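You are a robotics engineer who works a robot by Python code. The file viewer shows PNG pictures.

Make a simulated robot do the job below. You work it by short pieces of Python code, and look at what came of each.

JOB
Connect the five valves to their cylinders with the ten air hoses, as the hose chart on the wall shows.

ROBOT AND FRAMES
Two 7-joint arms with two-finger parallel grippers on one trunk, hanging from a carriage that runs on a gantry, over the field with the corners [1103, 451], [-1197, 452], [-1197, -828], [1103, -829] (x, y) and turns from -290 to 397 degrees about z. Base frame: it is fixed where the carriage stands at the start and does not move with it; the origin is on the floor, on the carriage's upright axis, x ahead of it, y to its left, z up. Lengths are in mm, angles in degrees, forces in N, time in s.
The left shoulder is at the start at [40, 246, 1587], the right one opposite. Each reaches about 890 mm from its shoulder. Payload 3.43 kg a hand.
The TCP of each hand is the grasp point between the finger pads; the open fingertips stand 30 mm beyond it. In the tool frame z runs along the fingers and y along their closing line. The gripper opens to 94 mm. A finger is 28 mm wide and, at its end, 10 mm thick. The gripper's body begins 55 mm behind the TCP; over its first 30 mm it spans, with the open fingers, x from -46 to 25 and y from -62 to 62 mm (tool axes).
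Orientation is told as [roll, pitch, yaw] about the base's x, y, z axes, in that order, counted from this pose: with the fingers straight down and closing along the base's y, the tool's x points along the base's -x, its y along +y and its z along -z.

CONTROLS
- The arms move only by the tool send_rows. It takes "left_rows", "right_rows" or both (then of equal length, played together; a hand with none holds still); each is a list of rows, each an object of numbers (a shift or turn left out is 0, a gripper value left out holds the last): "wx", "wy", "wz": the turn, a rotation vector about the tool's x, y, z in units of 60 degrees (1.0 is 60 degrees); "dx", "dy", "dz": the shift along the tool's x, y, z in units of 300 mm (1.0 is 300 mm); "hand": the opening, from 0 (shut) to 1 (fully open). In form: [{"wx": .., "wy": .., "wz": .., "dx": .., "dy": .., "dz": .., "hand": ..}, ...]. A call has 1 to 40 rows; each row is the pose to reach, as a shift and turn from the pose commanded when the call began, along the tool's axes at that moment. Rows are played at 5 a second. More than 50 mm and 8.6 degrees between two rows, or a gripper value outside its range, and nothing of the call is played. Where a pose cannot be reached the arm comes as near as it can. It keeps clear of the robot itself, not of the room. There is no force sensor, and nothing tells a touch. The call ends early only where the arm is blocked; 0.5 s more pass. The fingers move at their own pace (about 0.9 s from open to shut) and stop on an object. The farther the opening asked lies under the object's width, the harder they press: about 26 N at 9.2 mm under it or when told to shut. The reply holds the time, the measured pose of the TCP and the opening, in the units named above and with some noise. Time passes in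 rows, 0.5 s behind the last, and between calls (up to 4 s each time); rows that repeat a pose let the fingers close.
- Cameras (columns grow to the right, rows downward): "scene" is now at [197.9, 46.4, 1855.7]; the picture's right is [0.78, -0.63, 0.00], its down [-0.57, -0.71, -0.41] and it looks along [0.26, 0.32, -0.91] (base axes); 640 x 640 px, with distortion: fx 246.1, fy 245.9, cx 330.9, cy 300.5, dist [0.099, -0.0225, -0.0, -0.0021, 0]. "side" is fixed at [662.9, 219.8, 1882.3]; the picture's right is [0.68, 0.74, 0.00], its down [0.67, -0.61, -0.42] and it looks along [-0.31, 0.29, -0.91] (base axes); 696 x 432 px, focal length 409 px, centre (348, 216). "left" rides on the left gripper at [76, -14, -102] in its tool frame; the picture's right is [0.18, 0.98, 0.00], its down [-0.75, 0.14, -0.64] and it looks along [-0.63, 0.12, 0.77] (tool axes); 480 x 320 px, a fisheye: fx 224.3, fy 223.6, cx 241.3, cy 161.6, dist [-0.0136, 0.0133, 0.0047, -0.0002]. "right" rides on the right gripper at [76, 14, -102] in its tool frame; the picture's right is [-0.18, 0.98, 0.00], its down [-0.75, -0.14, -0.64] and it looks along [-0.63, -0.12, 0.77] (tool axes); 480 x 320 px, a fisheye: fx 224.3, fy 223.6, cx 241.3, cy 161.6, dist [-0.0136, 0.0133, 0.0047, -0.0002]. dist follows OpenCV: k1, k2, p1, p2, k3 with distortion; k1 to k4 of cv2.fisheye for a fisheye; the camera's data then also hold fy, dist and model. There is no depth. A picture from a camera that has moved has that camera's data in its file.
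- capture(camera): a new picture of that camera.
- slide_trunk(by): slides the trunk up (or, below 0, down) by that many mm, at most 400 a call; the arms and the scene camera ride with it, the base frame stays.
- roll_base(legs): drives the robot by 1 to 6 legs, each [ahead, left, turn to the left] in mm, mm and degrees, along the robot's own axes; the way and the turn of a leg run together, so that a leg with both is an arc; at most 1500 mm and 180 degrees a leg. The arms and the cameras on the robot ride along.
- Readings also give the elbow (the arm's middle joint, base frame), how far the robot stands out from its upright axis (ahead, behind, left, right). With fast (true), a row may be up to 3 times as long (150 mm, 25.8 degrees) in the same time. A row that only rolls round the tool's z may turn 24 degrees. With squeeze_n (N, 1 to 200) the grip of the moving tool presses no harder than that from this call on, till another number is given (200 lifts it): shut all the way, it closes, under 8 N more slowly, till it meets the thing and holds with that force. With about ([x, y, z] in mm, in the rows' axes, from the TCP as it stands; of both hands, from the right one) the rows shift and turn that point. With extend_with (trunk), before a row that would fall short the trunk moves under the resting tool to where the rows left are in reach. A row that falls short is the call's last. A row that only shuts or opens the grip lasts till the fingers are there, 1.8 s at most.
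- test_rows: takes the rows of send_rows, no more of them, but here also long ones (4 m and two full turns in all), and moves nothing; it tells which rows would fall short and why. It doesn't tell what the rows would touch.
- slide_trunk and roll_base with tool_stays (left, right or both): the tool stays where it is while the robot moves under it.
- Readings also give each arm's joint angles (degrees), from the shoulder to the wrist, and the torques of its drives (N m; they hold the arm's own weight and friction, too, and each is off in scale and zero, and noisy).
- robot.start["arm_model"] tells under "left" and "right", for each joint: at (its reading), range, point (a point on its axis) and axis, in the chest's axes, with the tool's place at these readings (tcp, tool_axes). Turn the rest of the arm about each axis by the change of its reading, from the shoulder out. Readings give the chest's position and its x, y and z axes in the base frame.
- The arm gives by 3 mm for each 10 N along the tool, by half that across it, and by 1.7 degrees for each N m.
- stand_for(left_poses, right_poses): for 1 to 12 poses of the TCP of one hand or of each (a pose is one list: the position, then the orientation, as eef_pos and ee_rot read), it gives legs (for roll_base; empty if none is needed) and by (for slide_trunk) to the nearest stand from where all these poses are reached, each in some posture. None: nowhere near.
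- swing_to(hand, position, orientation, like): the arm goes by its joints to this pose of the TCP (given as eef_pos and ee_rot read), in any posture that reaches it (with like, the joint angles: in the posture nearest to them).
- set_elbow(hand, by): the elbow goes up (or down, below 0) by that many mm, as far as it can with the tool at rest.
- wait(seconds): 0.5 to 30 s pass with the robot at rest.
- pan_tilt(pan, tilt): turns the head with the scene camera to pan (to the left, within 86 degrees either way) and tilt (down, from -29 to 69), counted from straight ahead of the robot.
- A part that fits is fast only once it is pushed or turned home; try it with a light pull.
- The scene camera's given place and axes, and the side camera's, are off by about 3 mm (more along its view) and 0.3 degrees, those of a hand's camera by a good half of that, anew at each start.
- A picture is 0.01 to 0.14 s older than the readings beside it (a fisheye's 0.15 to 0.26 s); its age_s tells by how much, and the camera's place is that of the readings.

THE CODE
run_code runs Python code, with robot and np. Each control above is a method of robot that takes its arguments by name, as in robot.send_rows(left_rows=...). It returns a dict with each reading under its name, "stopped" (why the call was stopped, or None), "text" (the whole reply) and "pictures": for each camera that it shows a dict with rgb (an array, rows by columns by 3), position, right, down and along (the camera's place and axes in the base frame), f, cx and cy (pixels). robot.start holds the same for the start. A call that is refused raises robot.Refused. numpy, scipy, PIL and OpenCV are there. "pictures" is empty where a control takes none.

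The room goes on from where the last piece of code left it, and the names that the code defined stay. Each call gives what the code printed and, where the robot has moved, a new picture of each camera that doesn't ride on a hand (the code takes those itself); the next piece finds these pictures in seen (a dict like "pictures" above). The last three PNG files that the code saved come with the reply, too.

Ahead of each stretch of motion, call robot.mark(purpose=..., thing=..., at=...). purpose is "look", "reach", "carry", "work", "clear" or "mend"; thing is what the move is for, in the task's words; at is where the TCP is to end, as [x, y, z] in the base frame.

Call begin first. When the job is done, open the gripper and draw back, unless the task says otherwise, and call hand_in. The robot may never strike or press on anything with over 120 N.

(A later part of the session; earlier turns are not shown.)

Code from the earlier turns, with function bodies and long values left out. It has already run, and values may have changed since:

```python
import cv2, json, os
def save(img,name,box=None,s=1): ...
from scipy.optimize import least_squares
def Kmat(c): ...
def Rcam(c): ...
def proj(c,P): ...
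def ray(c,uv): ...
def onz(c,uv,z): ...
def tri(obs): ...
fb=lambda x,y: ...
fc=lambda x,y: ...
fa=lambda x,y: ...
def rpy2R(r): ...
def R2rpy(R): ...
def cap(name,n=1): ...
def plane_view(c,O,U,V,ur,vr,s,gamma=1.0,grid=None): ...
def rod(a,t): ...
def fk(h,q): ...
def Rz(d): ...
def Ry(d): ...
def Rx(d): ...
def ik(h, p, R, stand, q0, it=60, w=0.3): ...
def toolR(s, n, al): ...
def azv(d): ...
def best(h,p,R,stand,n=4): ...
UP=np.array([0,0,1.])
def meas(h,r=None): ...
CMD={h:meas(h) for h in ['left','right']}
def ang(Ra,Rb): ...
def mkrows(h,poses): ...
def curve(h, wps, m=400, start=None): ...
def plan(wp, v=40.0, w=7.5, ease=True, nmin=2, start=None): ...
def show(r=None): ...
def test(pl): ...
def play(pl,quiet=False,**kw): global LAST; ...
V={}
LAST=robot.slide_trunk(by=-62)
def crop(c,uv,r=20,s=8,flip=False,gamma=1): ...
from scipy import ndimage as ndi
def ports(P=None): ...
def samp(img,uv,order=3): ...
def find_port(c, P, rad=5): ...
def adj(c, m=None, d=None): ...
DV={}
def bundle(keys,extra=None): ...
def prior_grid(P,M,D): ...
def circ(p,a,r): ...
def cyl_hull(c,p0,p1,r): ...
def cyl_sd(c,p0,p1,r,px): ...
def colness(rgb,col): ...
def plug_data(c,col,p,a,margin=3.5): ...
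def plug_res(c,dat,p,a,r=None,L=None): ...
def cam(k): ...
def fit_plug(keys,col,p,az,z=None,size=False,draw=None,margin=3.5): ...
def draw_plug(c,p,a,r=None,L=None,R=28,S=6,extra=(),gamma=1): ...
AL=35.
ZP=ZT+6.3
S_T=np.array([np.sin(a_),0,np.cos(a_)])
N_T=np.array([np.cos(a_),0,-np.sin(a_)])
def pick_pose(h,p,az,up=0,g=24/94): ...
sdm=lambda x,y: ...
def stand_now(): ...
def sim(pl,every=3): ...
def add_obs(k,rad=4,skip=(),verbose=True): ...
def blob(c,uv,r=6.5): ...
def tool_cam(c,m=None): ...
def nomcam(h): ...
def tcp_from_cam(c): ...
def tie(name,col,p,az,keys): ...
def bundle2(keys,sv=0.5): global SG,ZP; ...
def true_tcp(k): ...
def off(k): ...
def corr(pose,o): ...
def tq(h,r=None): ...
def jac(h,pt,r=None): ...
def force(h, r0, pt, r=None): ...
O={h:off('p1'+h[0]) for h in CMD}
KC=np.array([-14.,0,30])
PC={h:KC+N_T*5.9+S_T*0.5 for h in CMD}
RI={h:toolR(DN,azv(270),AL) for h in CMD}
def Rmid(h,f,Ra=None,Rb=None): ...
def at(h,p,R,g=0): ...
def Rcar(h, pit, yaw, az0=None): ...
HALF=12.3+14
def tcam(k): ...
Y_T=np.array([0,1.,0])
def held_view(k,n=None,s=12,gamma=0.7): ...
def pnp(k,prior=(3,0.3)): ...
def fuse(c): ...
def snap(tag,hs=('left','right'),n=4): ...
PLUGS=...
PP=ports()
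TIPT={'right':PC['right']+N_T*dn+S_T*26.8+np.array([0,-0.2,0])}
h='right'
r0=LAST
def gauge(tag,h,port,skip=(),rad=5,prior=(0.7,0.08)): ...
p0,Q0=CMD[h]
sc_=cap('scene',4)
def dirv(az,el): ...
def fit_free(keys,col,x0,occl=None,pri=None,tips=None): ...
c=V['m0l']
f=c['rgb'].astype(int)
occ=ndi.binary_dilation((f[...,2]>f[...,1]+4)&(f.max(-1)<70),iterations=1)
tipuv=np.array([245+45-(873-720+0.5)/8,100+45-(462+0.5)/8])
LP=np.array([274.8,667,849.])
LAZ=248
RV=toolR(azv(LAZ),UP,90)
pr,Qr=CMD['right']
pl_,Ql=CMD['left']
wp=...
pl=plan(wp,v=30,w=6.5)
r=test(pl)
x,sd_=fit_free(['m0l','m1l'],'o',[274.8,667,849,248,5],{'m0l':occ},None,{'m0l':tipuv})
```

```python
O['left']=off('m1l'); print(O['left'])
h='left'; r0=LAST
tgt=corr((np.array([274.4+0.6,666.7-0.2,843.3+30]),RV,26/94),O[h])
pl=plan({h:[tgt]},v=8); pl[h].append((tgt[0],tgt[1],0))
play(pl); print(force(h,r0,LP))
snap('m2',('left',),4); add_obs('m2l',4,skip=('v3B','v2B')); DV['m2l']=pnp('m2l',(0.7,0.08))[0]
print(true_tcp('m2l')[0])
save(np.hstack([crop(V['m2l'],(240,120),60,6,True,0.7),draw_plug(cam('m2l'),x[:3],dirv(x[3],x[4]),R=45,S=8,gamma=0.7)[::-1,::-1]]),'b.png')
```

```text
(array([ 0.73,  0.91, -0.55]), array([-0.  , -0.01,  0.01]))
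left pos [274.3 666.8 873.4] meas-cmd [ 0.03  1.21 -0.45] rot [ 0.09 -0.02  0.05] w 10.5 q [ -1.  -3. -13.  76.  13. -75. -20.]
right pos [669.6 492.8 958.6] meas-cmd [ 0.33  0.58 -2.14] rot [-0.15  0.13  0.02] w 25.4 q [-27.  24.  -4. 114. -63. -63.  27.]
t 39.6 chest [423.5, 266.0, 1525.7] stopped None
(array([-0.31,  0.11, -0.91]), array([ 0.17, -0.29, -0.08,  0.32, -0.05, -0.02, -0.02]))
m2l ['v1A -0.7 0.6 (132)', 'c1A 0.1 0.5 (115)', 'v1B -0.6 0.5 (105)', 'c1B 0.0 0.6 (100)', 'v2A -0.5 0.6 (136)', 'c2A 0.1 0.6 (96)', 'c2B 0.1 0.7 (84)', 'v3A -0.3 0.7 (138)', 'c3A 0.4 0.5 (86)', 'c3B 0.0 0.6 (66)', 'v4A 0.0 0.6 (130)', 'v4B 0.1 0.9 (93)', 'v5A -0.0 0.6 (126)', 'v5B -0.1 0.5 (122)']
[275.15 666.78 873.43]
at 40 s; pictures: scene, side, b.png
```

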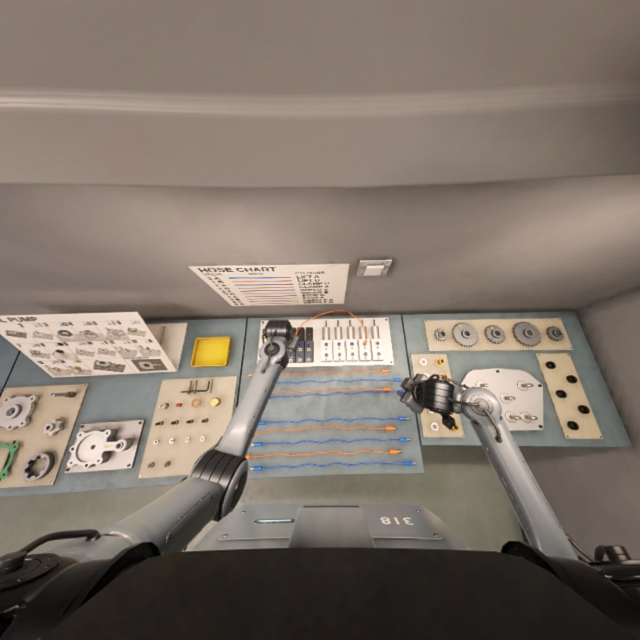

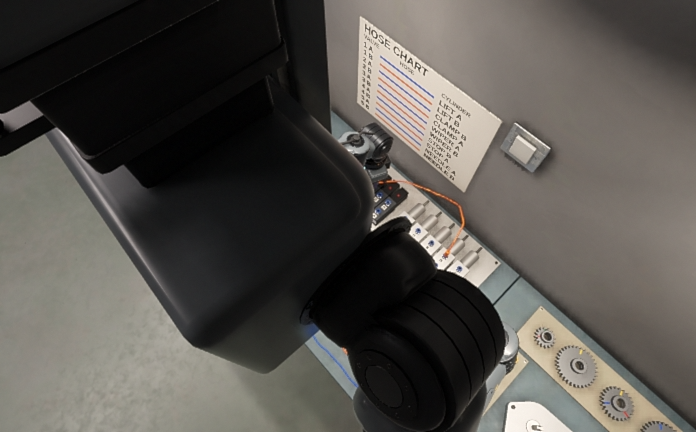

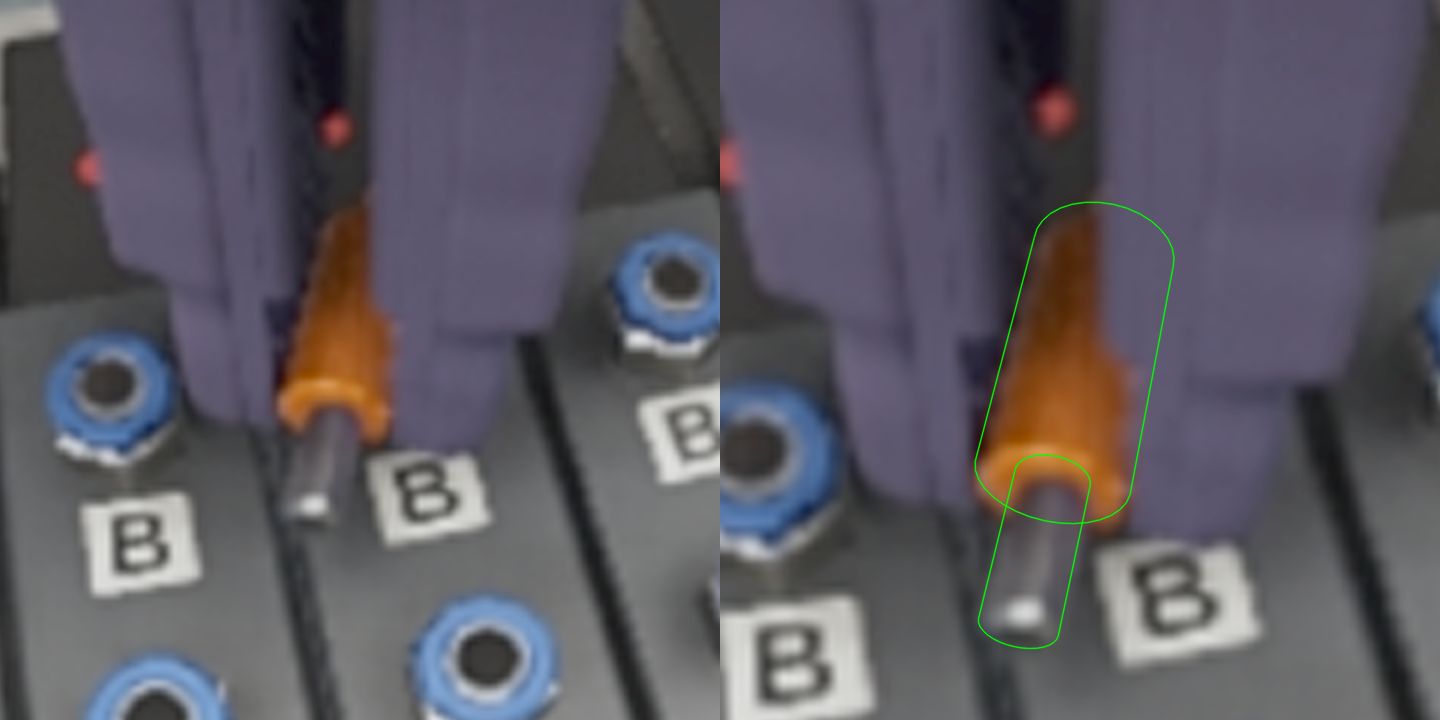

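```python
ZT=ZP-6.0; ZG=809.3   # true TCP height of the slanted grasp
P2=np.array([235,445.]); AZ2=190
RV2=toolR(azv(AZ2),UP,90); p0,Q0=CMD['left']
wp={'left':[(p0+[-3,-12,30],Q0,0),(np.array([255,565,895.]),Rmid('left',0.5,Q0,RV2),0),(np.r_[P2+[3,15],ZT+55],RV2,0),corr((np.r_[P2,ZT+30+2.2],RV2,0),O['left'])]}
pl=plan(wp,v=28,w=6.5); e=pl['left'][-1]
pl['left']+=[(e[0],e[1],21/94)]*2
for al in np.linspace(90,AL,11)[1:]:
    R=toolR(azv(AZ2),UP,al); f=(90-al)/(90-AL)
    kz=-(R@KC)[2]; c0=(1-f)*np.array([0,0,24.])+f*PC['left']
    p=np.r_[P2-(R@c0)[:2],ZT+kz+3.0]
    pl['left'].append(corr((p,R,21/94),O['left']))
r=test(pl); assert 'every row' in r['text']
robot.mark(purpose='mend',thing='regrasp the loose plug on the bench',at=list(pl['left'][-1][0]))
play(pl)
snap('m3',('left',),5); D=[]
x,e=fit_plug(['m3l'],'o',np.r_[P2,ZP],AZ2,z=ZP,size=True,draw=D); print(x,e,off('m3l'))
save(V['m3l']['rgb'],'a.png',None,2.5); save(D[0],'b.png',None,2)
save(cap('scene',3)['rgb'],'c.png',(220,290,440,490),5)
```

```text
26 rows: every row is in reach
left pos [252.  446.9 813.3] meas-cmd [ 0.94 -0.15  0.18] rot [-0.2   0.08  0.21] w 20.7 q [   8.    2.  -78.   44.   24. -100.  -30.]
right pos [669.2 491.8 960.6] meas-cmd [-0.07 -0.42 -0.14] rot [-0.15  0.13  0.02] w 25.4 q [-27.  24.  -4. 114. -63. -63.  27.]
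t 45.7 chest [423.3, 265.9, 1525.7] stopped None
[232.37 442.28 786.89 202.16   4.94  26.81] 0.13180953705636755 (array([0.87, 0.54, 0.68]), array([-0.,  0.,  0.]))
at 46 s; pictures: scene, side, a.png, b.png, c.png
```

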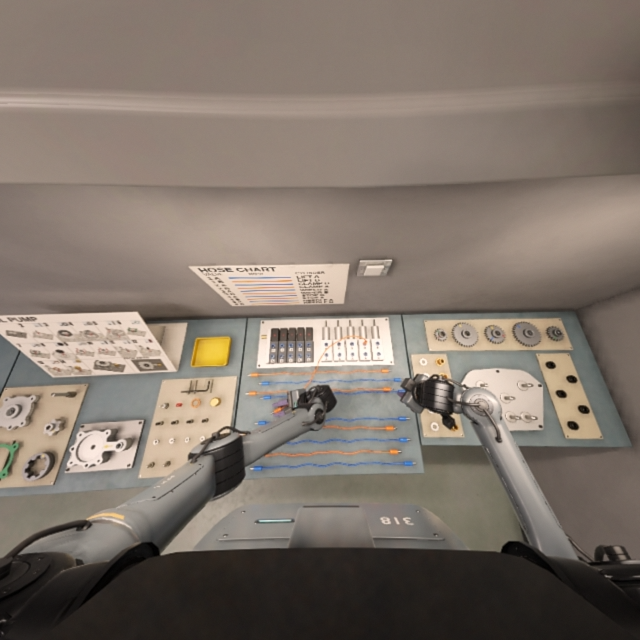

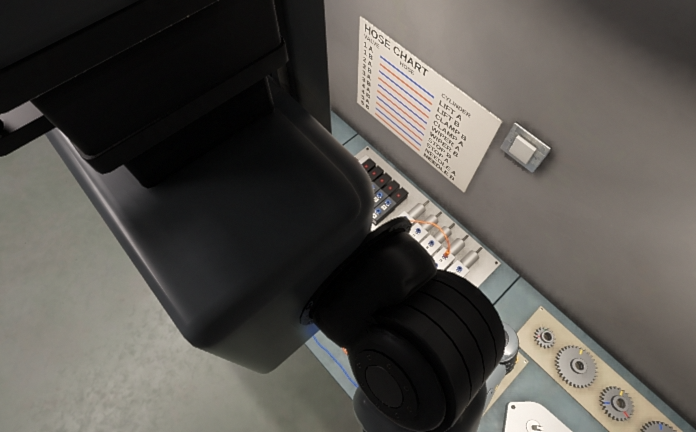

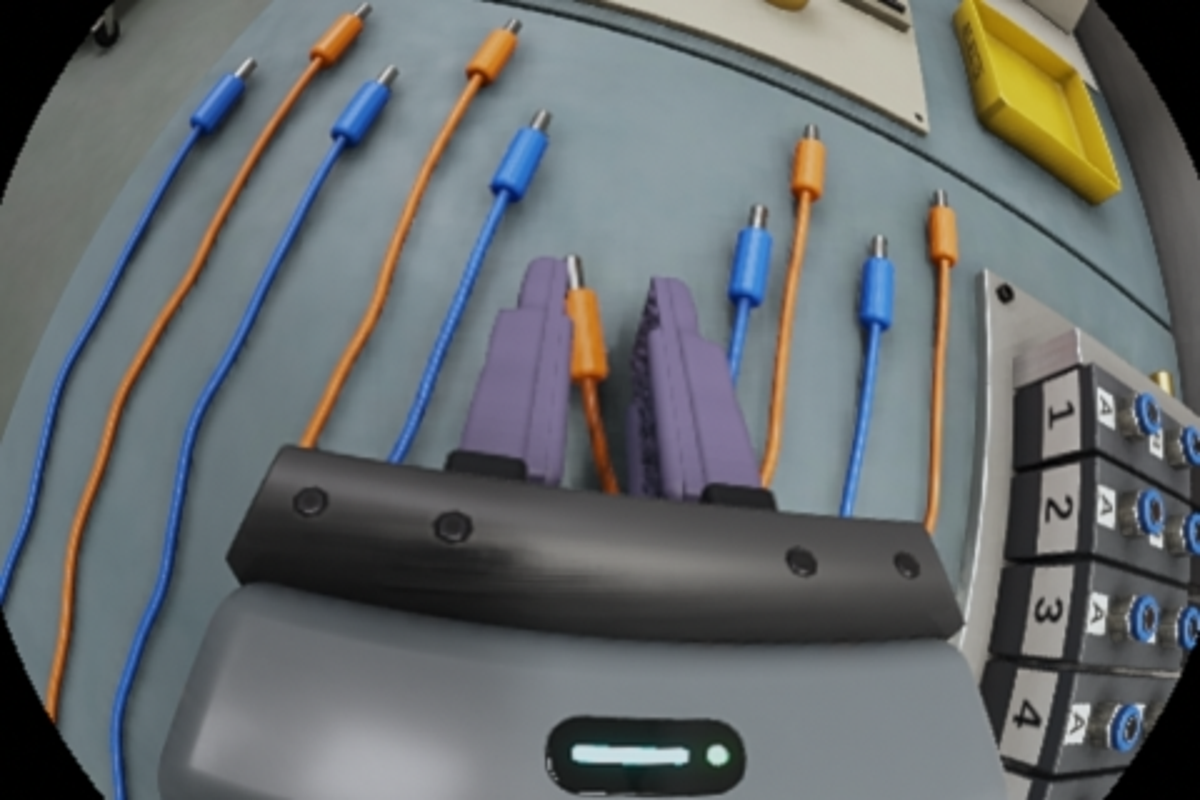

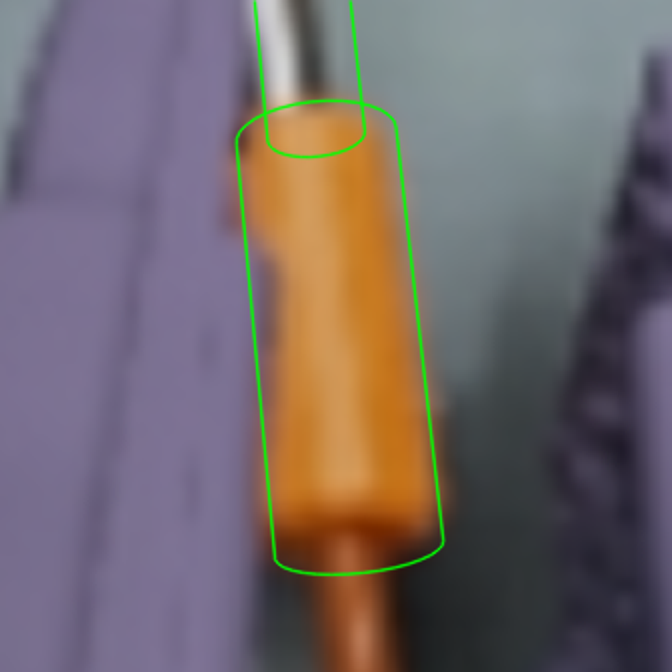

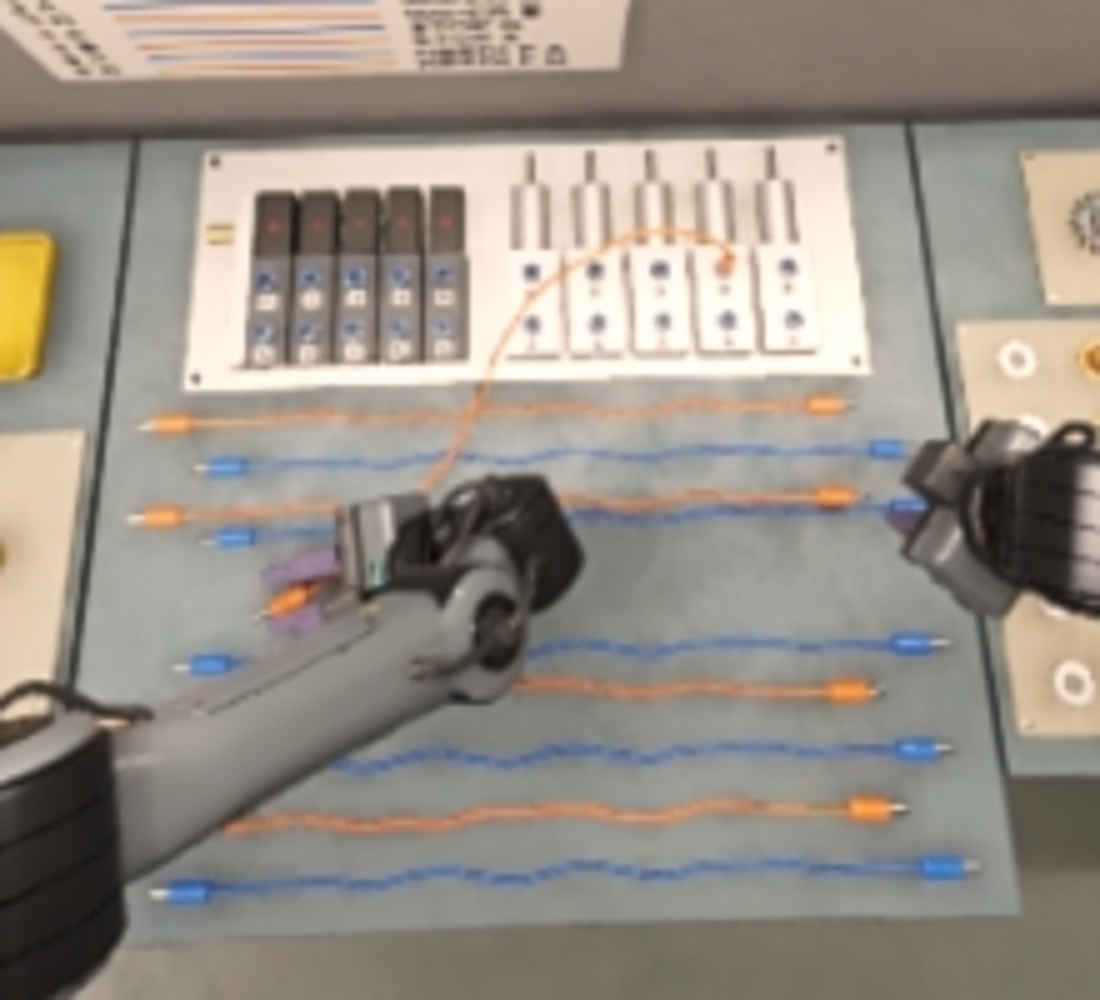

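```python
h='left'; O[h]=off('m3l'); r0=LAST
def grasp_pose(h,xy,az,up=0,g=24/94,ds=0.0):
    R=toolR(azv(az),UP,AL); p=np.r_[np.asarray(xy)[:2]-(R@PC[h])[:2]+azv(az)[:2]*ds,ZG+up]; return (p,R,g)
tgt=corr(grasp_pose(h,(232.4,441.6),200,0,21/94),O[h])
pl=plan({h:[tgt]},v=5,w=4); pl[h].append((tgt[0],tgt[1],0))
play(pl); print(force(h,r0,np.r_[232,441,ZP]))
snap('m4',('left',),4); add_obs('m4l',4); print(true_tcp('m4l')[0])
save(np.hstack([held_view(k) for k in ['p3l','m4l','p3r']]),'a.png')
```

```text
left pos [247.9 449.4 808.5] meas-cmd [ 0.36  2.51 -0.12] rot [-0.05 -0.17  0.16] w 10.5 q [  7.   0. -69.  41.  24. -99. -30.]
right pos [669.4 492.1 960.6] meas-cmd [ 0.13 -0.12 -0.14] rot [-0.08  0.06  0.01] w 25.4 q [-27.  24.  -4. 114. -63. -63.  27.]
t 47.9 chest [423.4, 266.1, 1525.7] stopped None
(array([0.32, 0.25, 4.31]), array([ 0.07, -0.27, -0.22, -0.94, -0.2 ,  0.58,  0.05]))
m4l ['v1A 0.2 -0.2 (84)', 'v2A -0.2 0.8 (100)', 'v3A 0.0 0.9 (100)']
[247.56 449.5  809.02]
at 48 s; pictures: scene, side, a.png
```

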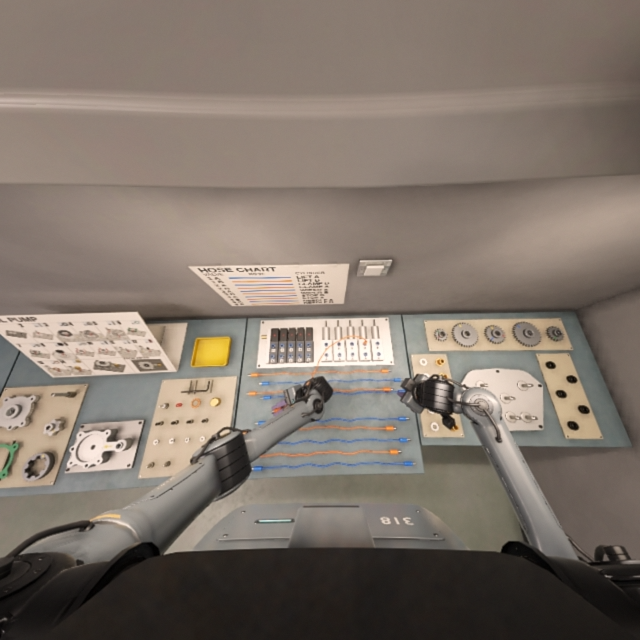

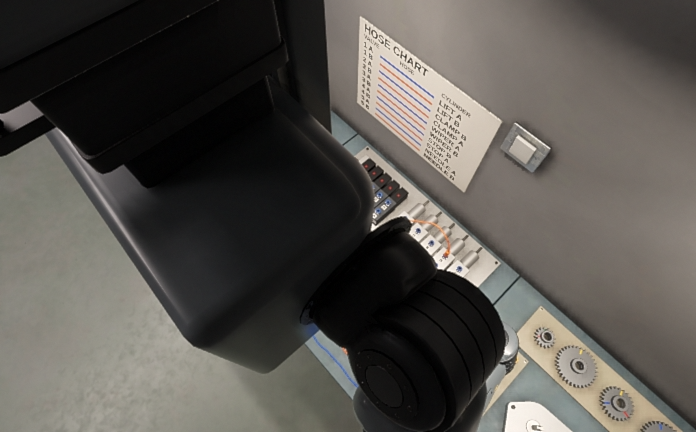

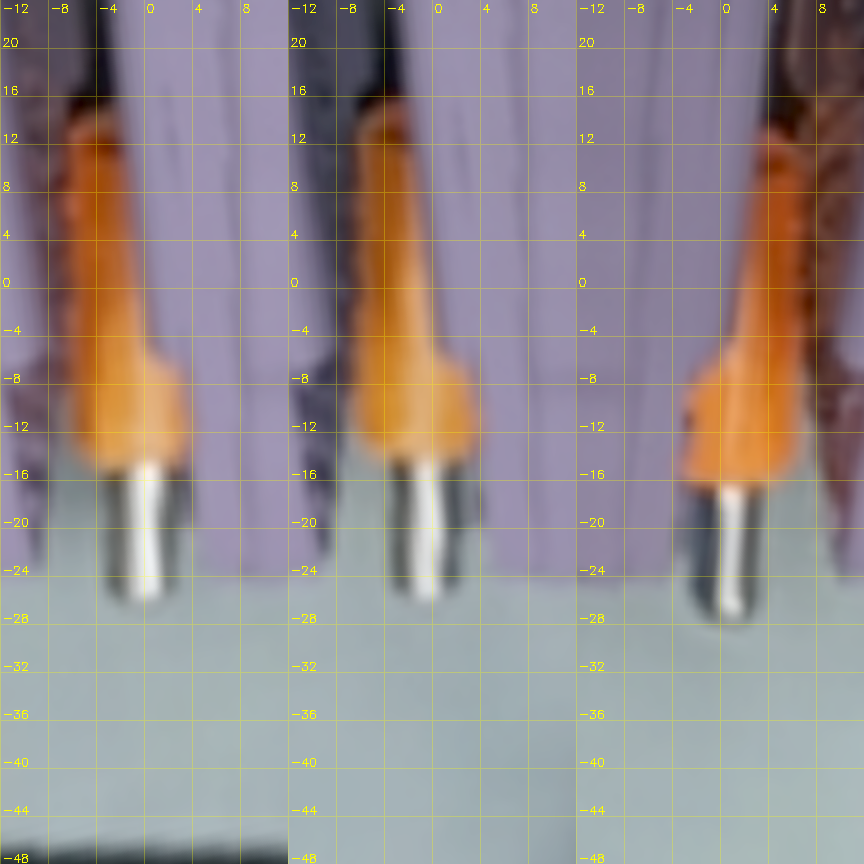

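```python
def held_edges(k,col):
    # front and back edge of the held plug's sleeve, along its axis from the nominal centre
    h=V[k]['hand']; sg=1 if h=='right' else -1; c=tcam(k); ss=np.arange(-24,30,0.1)
    def prof(us):
        P=PC[h]+ss[:,None,None]*S_T-np.array(us)[None,:,None]*Y_T; uv=proj(c,P).astype(np.float32)
        im=cv2.remap(c['rgb'].astype(np.float32),uv[...,0],uv[...,1],cv2.INTER_CUBIC).mean(1)
        d=im[:,0]-im[:,2]; return (d if col=='o' else -d)/(im.max(1)+15)
    f=prof(sg*np.arange(-1.0,2.1,0.5)); b=prof(sg*np.arange(3.5,5.1,0.5))
    def edge(v,lo,hi,sgn):
        g=sgn*ndi.gaussian_filter1d(v,6,order=1); m=(ss>lo)&(ss<hi); i=np.argmax(np.where(m,g,-1)); 
        w=np.clip(g,0,None)**2*(np.abs(ss-ss[i])<1.5); return (w*ss).sum()/w.sum()
    return edge(f,9,22,-1),edge(b,-20,-7,1)
for k in ['p3r','c1r','h1r','i1r','i5r','p3l','c1l','m4l']: print(k,np.round(held_edges(k,'o'),2))
wp={h:[at(h,[236,446,815],Rcar(h,10,20)),at(h,[245,545,935],Rcar(h,58,50)),at(h,PP['v3B']+[-8,-14,HALF+42],Rcar(h,87,83)),at(h,PP['v3B']+[0,0,HALF+8],RI[h])]}
pl=plan(wp,v=28,w=6.5); r=test(pl); assert 'every row' in r['text']
robot.mark(purpose='carry',thing='orange hose plug to valve 3 B',at=[280,645,872])
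play(pl)
snap('h2',('left',),5); add_obs('h2l',5); DV['h2l']=pnp('h2l',(0.7,0.08))[0]
print(held_edges('h2l','o'))
save(np.hstack([held_view(k) for k in ['m4l','h2l']]+[crop(V['h2l'],(240,110),48,9,True,0.7)]),'a.png')
```

```text
p3r [ 16.8  -14.17]
c1r [ 16.   -12.83]
h1r [ 16.02 -13.6 ]
i1r [ 16.26 -13.66]
i5r [ 15.95 -13.62]
p3l [ 14.91 -15.93]
c1l [ 15.19 -14.4 ]
m4l [ 14.61 -16.47]
21 rows: every row is in reach
left pos [280.  643.6 893.3] meas-cmd [ 0.15 -0.65 -0.55] rot [ 0.   -0.16  0.09] w 10.4 q [-21.  -2. -16.  90.  18. -35.  -2.]
right pos [669.5 491.7 960.6] meas-cmd [ 0.23 -0.52 -0.14] rot [-0.08  0.06  0.01] w 25.4 q [-27.  24.  -4. 114. -64. -63.  27.]
t 53.5 chest [423.3, 265.1, 1525.0] stopped None
h2l ['v1A -1.0 -1.3 (102)', 'c1A -1.8 -1.1 (107)', 'v1B -0.7 -1.8 (81)', 'c1B -1.9 -1.3 (86)', 'v2A -1.1 -1.2 (100)', 'c2A -2.0 -1.0 (93)', 'v2B -0.9 -1.5 (102)', 'c2B -2.2 -1.3 (80)', 'v3A -1.2 -0.9 (93)', 'v3B -1.2 -1.3 (65)', 'c3B -2.8 -1.1 (66)', 'v4A -1.1 -1.0 (97)', 'v4B -1.0 -1.4 (94)', 'v5A -1.3 -1.2 (103)', 'v5B -1.2 -1.5 (108)']
(np.float64(13.977197878091973), np.float64(-15.36573331598167))
at 54 s; pictures: scene, side, a.png
```

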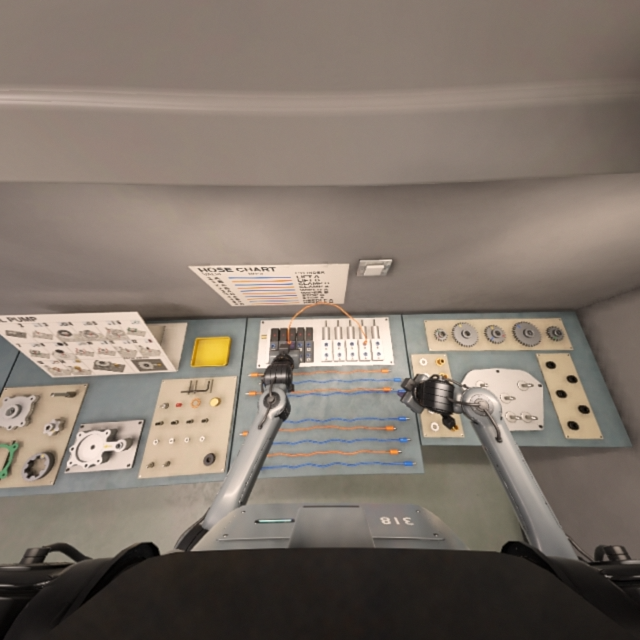

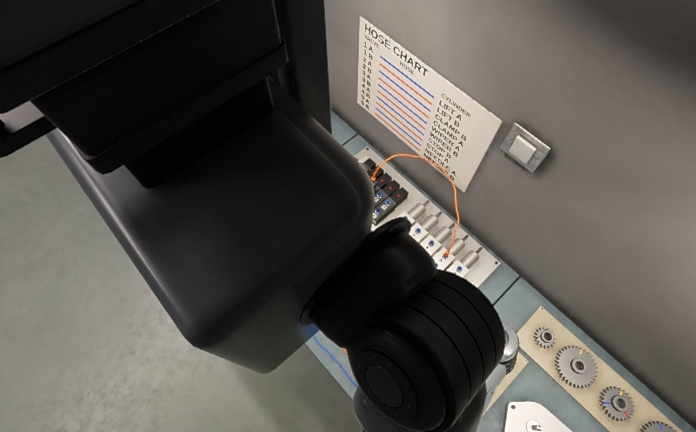

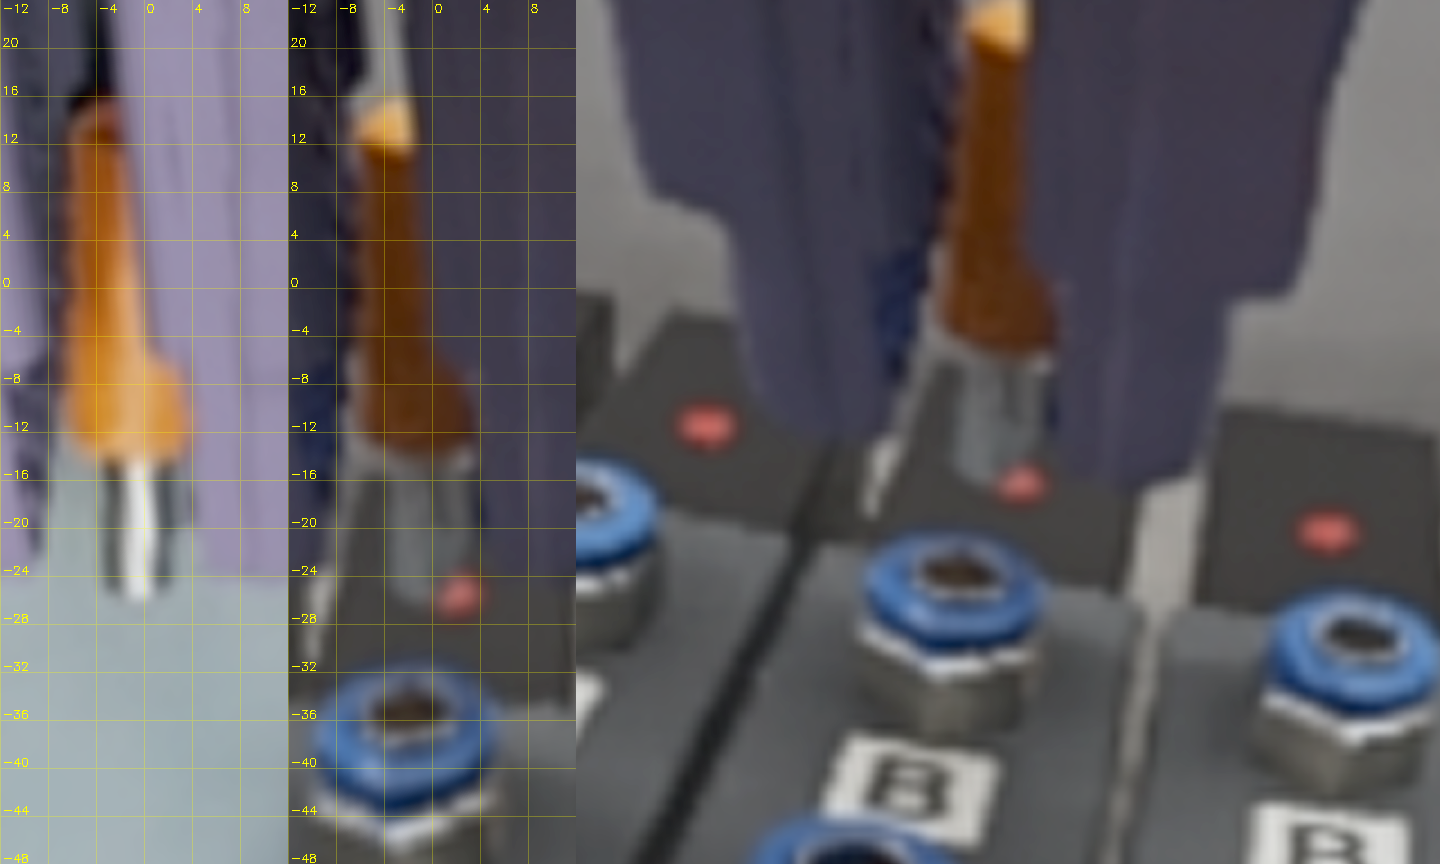

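```python
LAT={'left':0.6,'right':-0.2}
def set_tip(k,kg,col,dn=None):
    h=V[k]['hand']; f,b=held_edges(k,col)
    if dn is None: p,R=true_tcp(kg); dn=ZP-(p+R@PC[h])[2]
    TIPT[h]=PC[h]+N_T*dn+S_T*(f+10.8-0.45*dn)+Y_T*LAT[h]
    print(k,'front %.2f back %.2f len %.2f dn %.2f'%(f,b,f-b,dn)); return f,b
def tip_err(k,port):
    h=V[k]['hand']; p,R=true_tcp(k); return p+R@TIPT[h]-PP[port]
set_tip('h2l','m4l','o',0.7); e=tip_err('h2l','v3B'); print(e)
h='left'; r0=LAST; p0,Q0=CMD[h]
robot.mark(purpose='work',thing='orange hose plug home in valve 3 B',at=list(p0-e-[0,0,13]))
play(plan({h:[(p0-e+[0,0,3],Q0,0),(p0-e+[0,0,-5],Q0,0)]},v=4),True); print(force(h,r0,PP['v3B']))
e=gauge('j1',h,'v3B'); f1=held_edges('j1l','o'); print(f1)
ok=e[2]<-3.5 and abs(f1[1]+15.37)<0.5
if ok:
    p0,Q0=CMD[h]; ph=p0+[0,0,-13.3-e[2]]
    play(plan({h:[(ph+[0,0,-3.8],Q0,0)]},v=4),True); print(force(h,r0,PP['v3B'])); gauge('j2',h,'v3B')
    play(plan({h:[(ph+[0,0,4.0],Q0,0)]},v=5),True); print(force(h,r0,PP['v3B'])); gauge('j3',h,'v3B')
show()
save(np.hstack([held_view(k) for k in ['h2l','j1l','j2l','j3l'] if k in V]),'a.png')
```

```text
h2l front 13.98 back -15.37 len 29.34 dn 0.70
[ 1.44  0.33 10.49]
(array([ 1.46, -2.44,  6.37]), array([-0.03,  0.4 ,  1.05, -2.14,  0.48, -0.4 ,  0.04]))
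j1l 12 ports; tip-port [-0.18  0.25 -3.58]
(np.float64(13.772170590087025), np.float64(-15.439797254735847))
(array([  0.67, -10.38,  21.62]), array([-0.81,  1.58,  1.24, -6.53,  0.35, -0.92,  0.05]))
j2l 11 ports; tip-port [ -0.06   0.17 -12.76]
(array([ 1.53, -2.07, -0.01]), array([2.03, 0.7 , 0.71, 0.65, 0.46, 0.35, 0.02]))
j3l 12 ports; tip-port [ -0.08   0.06 -12.83]
left pos [280.3 644.2 871.4] meas-cmd [ 1.89  0.28 -1.24] rot [ 0.   -0.33 -0.13] w 10.4 q [-19.  -2. -15.  86.  16. -31.  -0.]
right pos [669.7 491.7 958.3] meas-cmd [ 0.43 -0.52 -2.44] rot [-0.08  0.06  0.01] w 25.4 q [-27.  24.  -4. 114. -64. -63.  27.]
t 57.9 chest [423.5, 265.2, 1524.7] stopped None
at 58 s; pictures: scene, side, a.png
```

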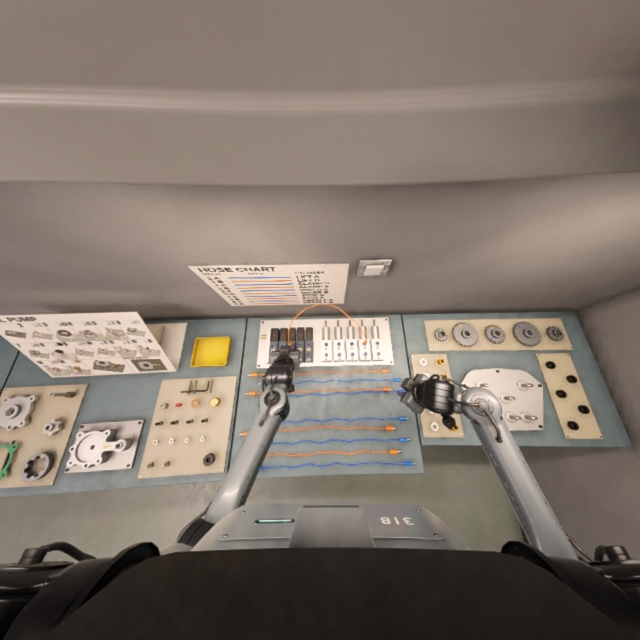

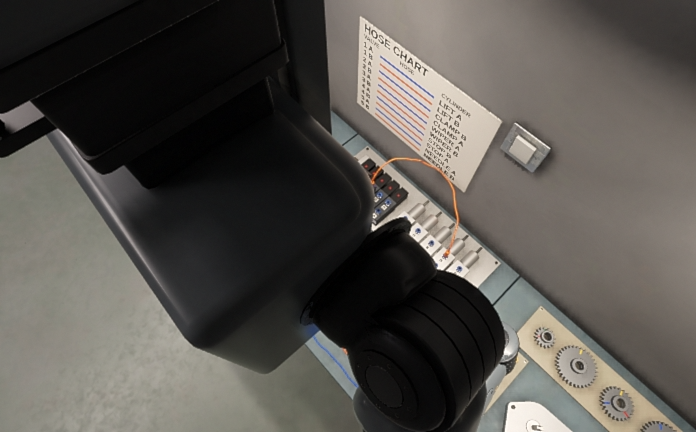

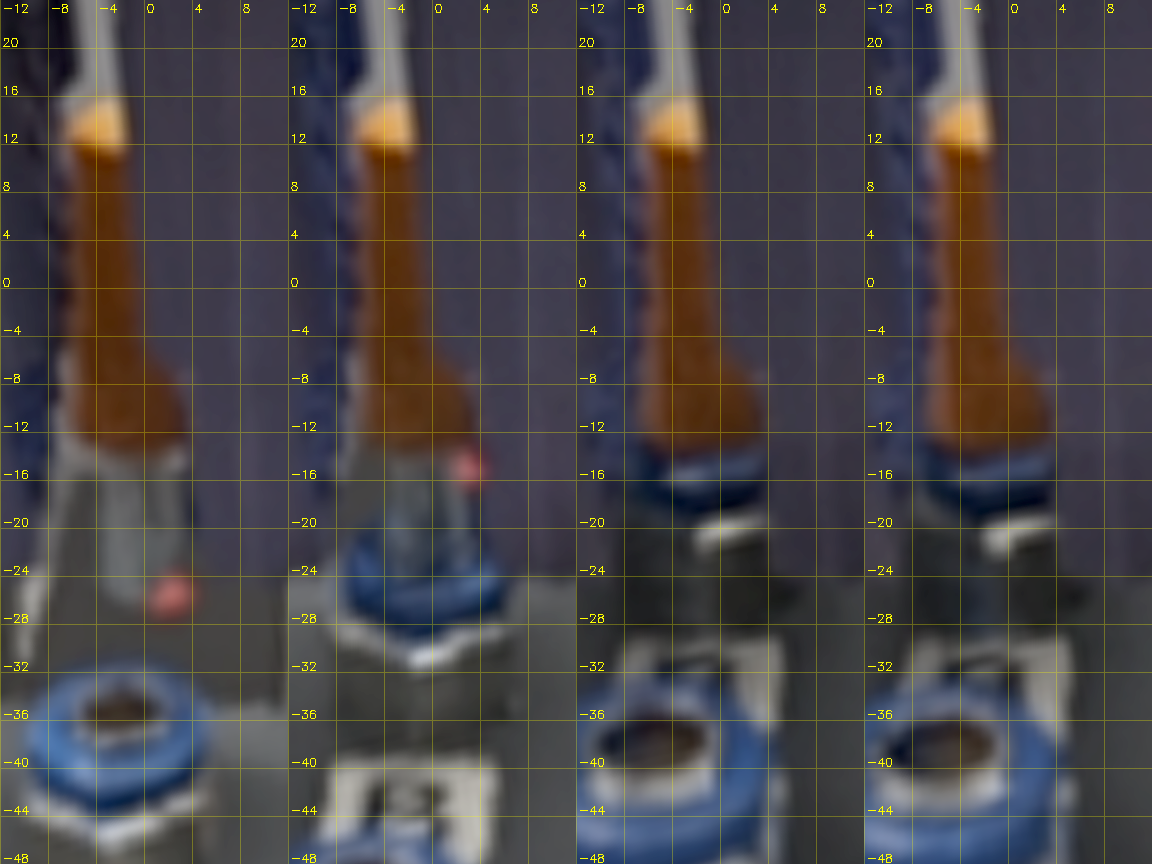

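```python
G_OPEN=25/94
OP={'left':(np.array([0.,1.5,0.7]),np.zeros(3)),'right':(np.array([1.0,-0.9,0.7]),np.zeros(3))}
def to_prepick(name,hs_out,up=22,g=G_OPEN,dy=0.0,lift=0):
    wp={}
    for h in CMD:
        sg=1 if h=='left' else -1; xy=np.array(PLUGS[name+('L' if h=='left' else 'R')])+[0,dy]; az=180 if h=='left' else 0
        p0,Q0=CMD[h]; end=corr(grasp_pose(h,xy,az,up,g),OP[h]); c0=p0+Q0@PC[h]; c1=np.r_[xy,ZP+up]
        if h in hs_out:
            w1=(p0+[0,-17,24+lift],Q0,G_OPEN); c0=c0+[0,-17,24+lift]
            m=c0+(c1-c0)*0.62; m[2]=885+lift*0.6
            w2=at(h,m,Rcar(h,52,30),g)
        else:
            w1=(p0,Q0,g); m=c0+(c1-c0)*0.45; w2=at(h,m,Rcar(h,40,18),g)
        wp[h]=[w1,w2,end]
    return plan(wp,v=35,w=7.5)
def release(hs,relax=-3.0):
    play({h:[(CMD[h][0]+[0,0,relax],CMD[h][1],G_OPEN)]*2 for h in hs},True)
pl=to_prepick('o4',['left']); r=test(pl); assert 'every row' in r['text']
robot.mark(purpose='clear',thing='orange hose plug in valve 3 B',at=list(CMD['left'][0]+[0,-17,24]))
release(['left'])
robot.mark(purpose='reach',thing='orange hose for valve 5 B and NEEDLE B',at=[620,375,809])
play(pl)
def see_plugs(tag,name):
    snap(tag); D=[]; out={}
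    for h in CMD:
        k=tag+h[0]; n=name+('L' if h=='left' else 'R')
        x,e=fit_plug([k],name[0],np.r_[PLUGS[n],ZP],180 if h=='left' else 0,z=ZP,size=True,draw=D); out[h]=x; print(k,x,round(e,2),'vs',np.round(PLUGS[n],1),'off',off(k)[0],np.degrees(off(k)[1]))
    save(np.vstack([np.hstack(D),cv2.resize(np.hstack([V[tag+'l']['rgb'],V[tag+'r']['rgb']]),(672,224),interpolation=cv2.INTER_AREA)]),'a.png',None,2)
    return out
X=see_plugs('q2','o4')
```

```text
21 rows: every row is in reach
left pos [146.5 374.7 829.4] meas-cmd [-1.1   2.48 -1.2 ] rot [ 0.06 -0.1  -0.08] w 24.9 q [   2.   25.  -78.   72.  -18. -102.    7.]
right pos [618.4 373.6 829.4] meas-cmd [-0.32 -2.37 -1.2 ] rot [ 0.23 -0.3   0.13] w 25.4 q [   3.   10.  -74.   58.  -42. -106.   26.]
t 63.5 chest [423.2, 265.2, 1525.0] stopped None
q2l [131.17 374.34 786.89 179.92   6.35  24.4 ] 0.1 vs [130.6 373.7] off [-0.75  2.34 -0.58] [ 0.06 -0.08 -0.1 ]
q2r [635.09 374.89 786.89   0.12   6.23  25.5 ] 0.08 vs [636.8 375.1] off [-0.24 -1.84 -1.04] [ 0.22 -0.3   0.16]
at 63 s; pictures: scene, side, a.png
```

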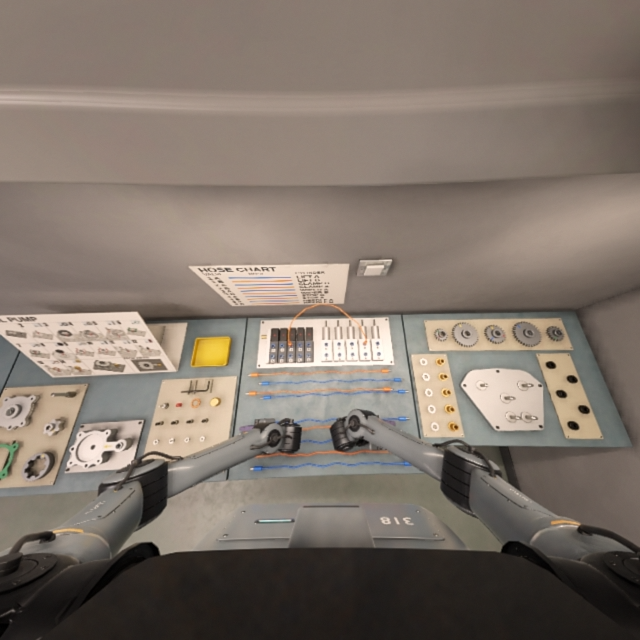

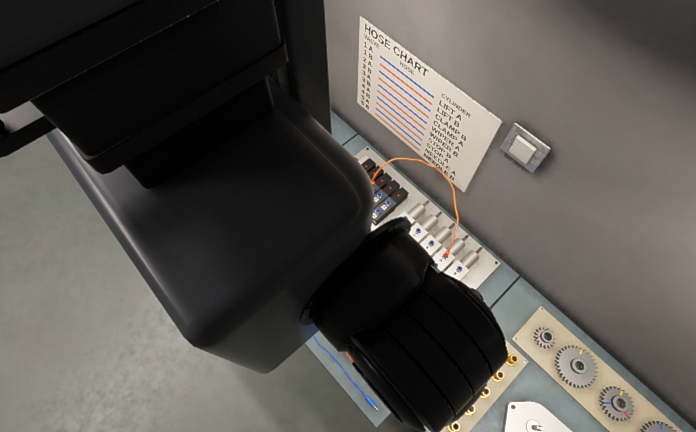

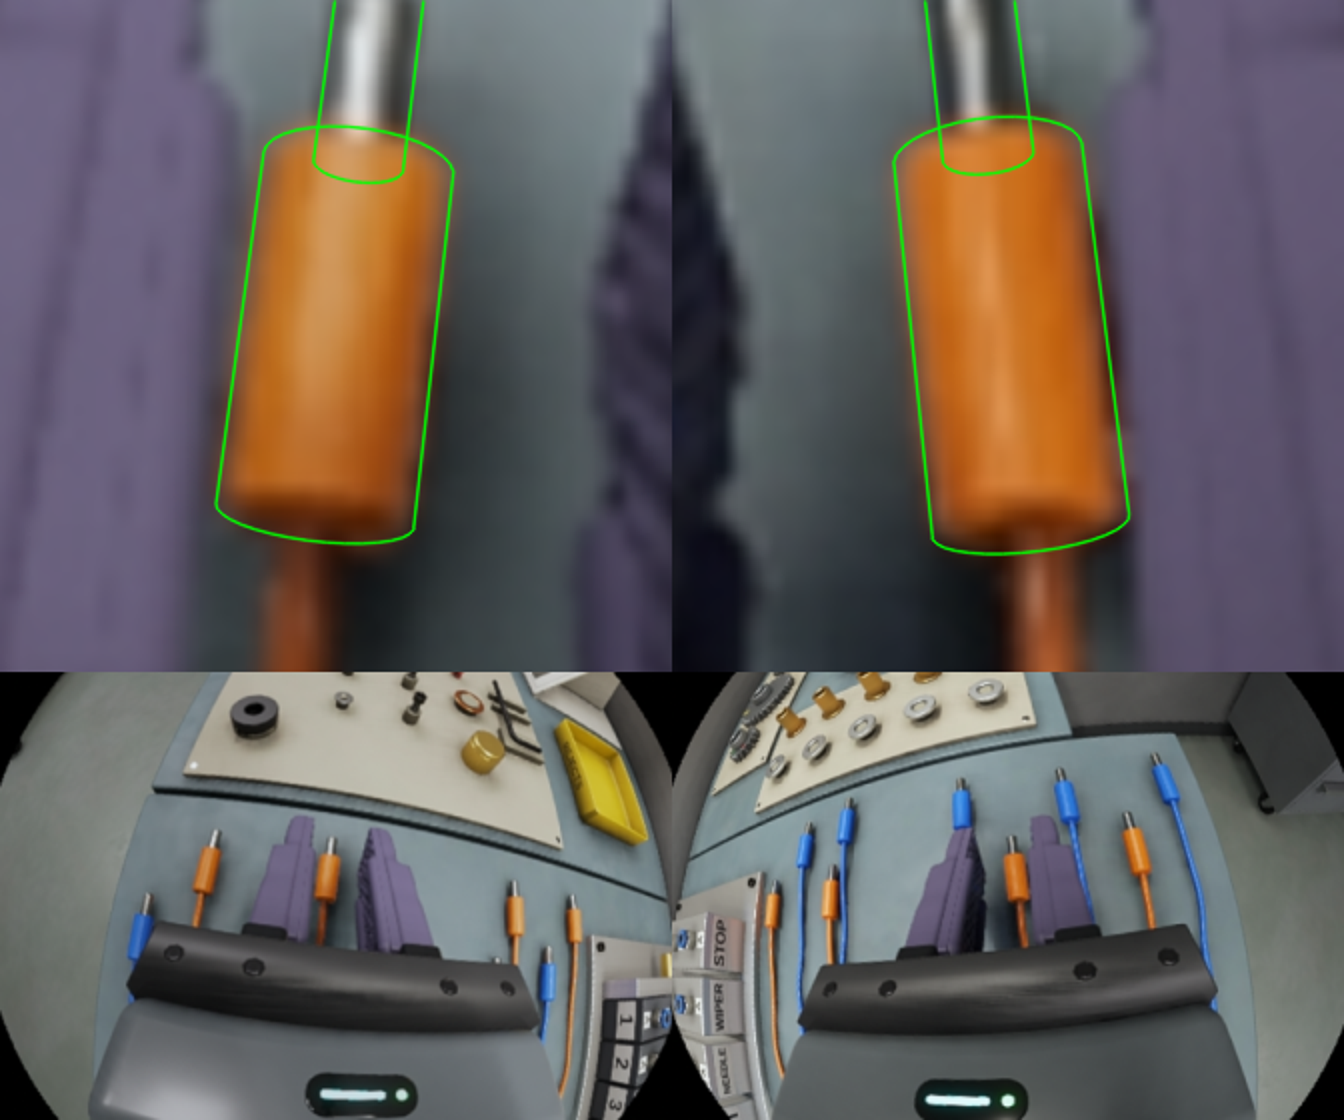

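```python
ZC={'left':808.6,'right':808.3}
def do_grasp(tag,X,tag2,col,g=G_OPEN,ds=-0.3):
    r0=LAST; wp={}
    for h in X:
        o=off(tag+h[0]); p,R,_=corr(grasp_pose(h,X[h][:2],X[h][3],0,g,ds),o); p[2]=ZC[h]; wp[h]=[(p,R,g)]
    pl=plan(wp,v=11,w=4)
    for h in X: pl[h].append((pl[h][-1][0],pl[h][-1][1],0))
    play(pl)
    snap(tag2,tuple(X),3)
    for h in X: print(h,'force',force(h,r0,np.r_[X[h][:2],ZP])[0],'dq6',force(h,r0,np.r_[X[h][:2],ZP])[1][5].round(2),'tcp z',true_tcp(tag2+h[0])[0][2].round(2),'edges',np.round(held_edges(tag2+h[0],col),2))
    return all(9.5<LAST[h+'_width']<12 for h in X)
ok=do_grasp('q2',X,'g2','o')
def carry_plan(TG,yaws=None,hov=8,zmid=945,v=30,w=7):
    wp={}
    for h in TG:
        sg=1 if h=='left' else -1; p0,Q0=CMD[h]; c0=p0+Q0@PC[h]; P=PP[TG[h]]; yw=(yaws or {}).get(h,90)
        m=c0+(P-c0)*[0.42,0.45,0]; m[2]=zmid
        wp[h]=[at(h,c0+[sg*4,2,28],Rcar(h,9,0)),at(h,m,Rcar(h,56,33*yw/90)),at(h,P+[-sg*8,-18,HALF+42],Rcar(h,86,yw*0.9)),at(h,P+[0,0,HALF+hov],Rcar(h,90,yw))]
    return plan(wp,v=v,w=w)
TG={'left':'v5B','right':'c3B'}
for yw in [90,80]:
    pl=carry_plan(TG,{'left':yw,'right':yw}); r=test(pl)
save(np.hstack([held_view(k) for k in ['g2l','g2r']]),'a.png')
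```

```text
left pos [150.5 373.7 808. ] meas-cmd [ 1.24  1.72 -0.6 ] rot [ 0.12  0.02 -0.1 ] w 10.5 q [  3.  21. -80.  64. -17. -98.   8.]
right pos [618.3 378.1 809. ] meas-cmd [0.31 1.41 0.7 ] rot [ 0.22 -0.1   0.34] w 10.8 q [   6.    7.  -78.   50.  -39. -100.   25.]
t 65.5 chest [423.3, 265.2, 1525.0] stopped None
left force [ 0.96 -1.44  5.89] dq6 0.84 tcp z 809.28 edges [ 17.96 -12.59]
right force [1.11 1.89 5.62] dq6 1.19 tcp z 809.47 edges [ 17.42 -13.5 ]
22 rows: every row is in reach
21 rows: every row is in reach
at 66 s; pictures: scene, side, a.png
```

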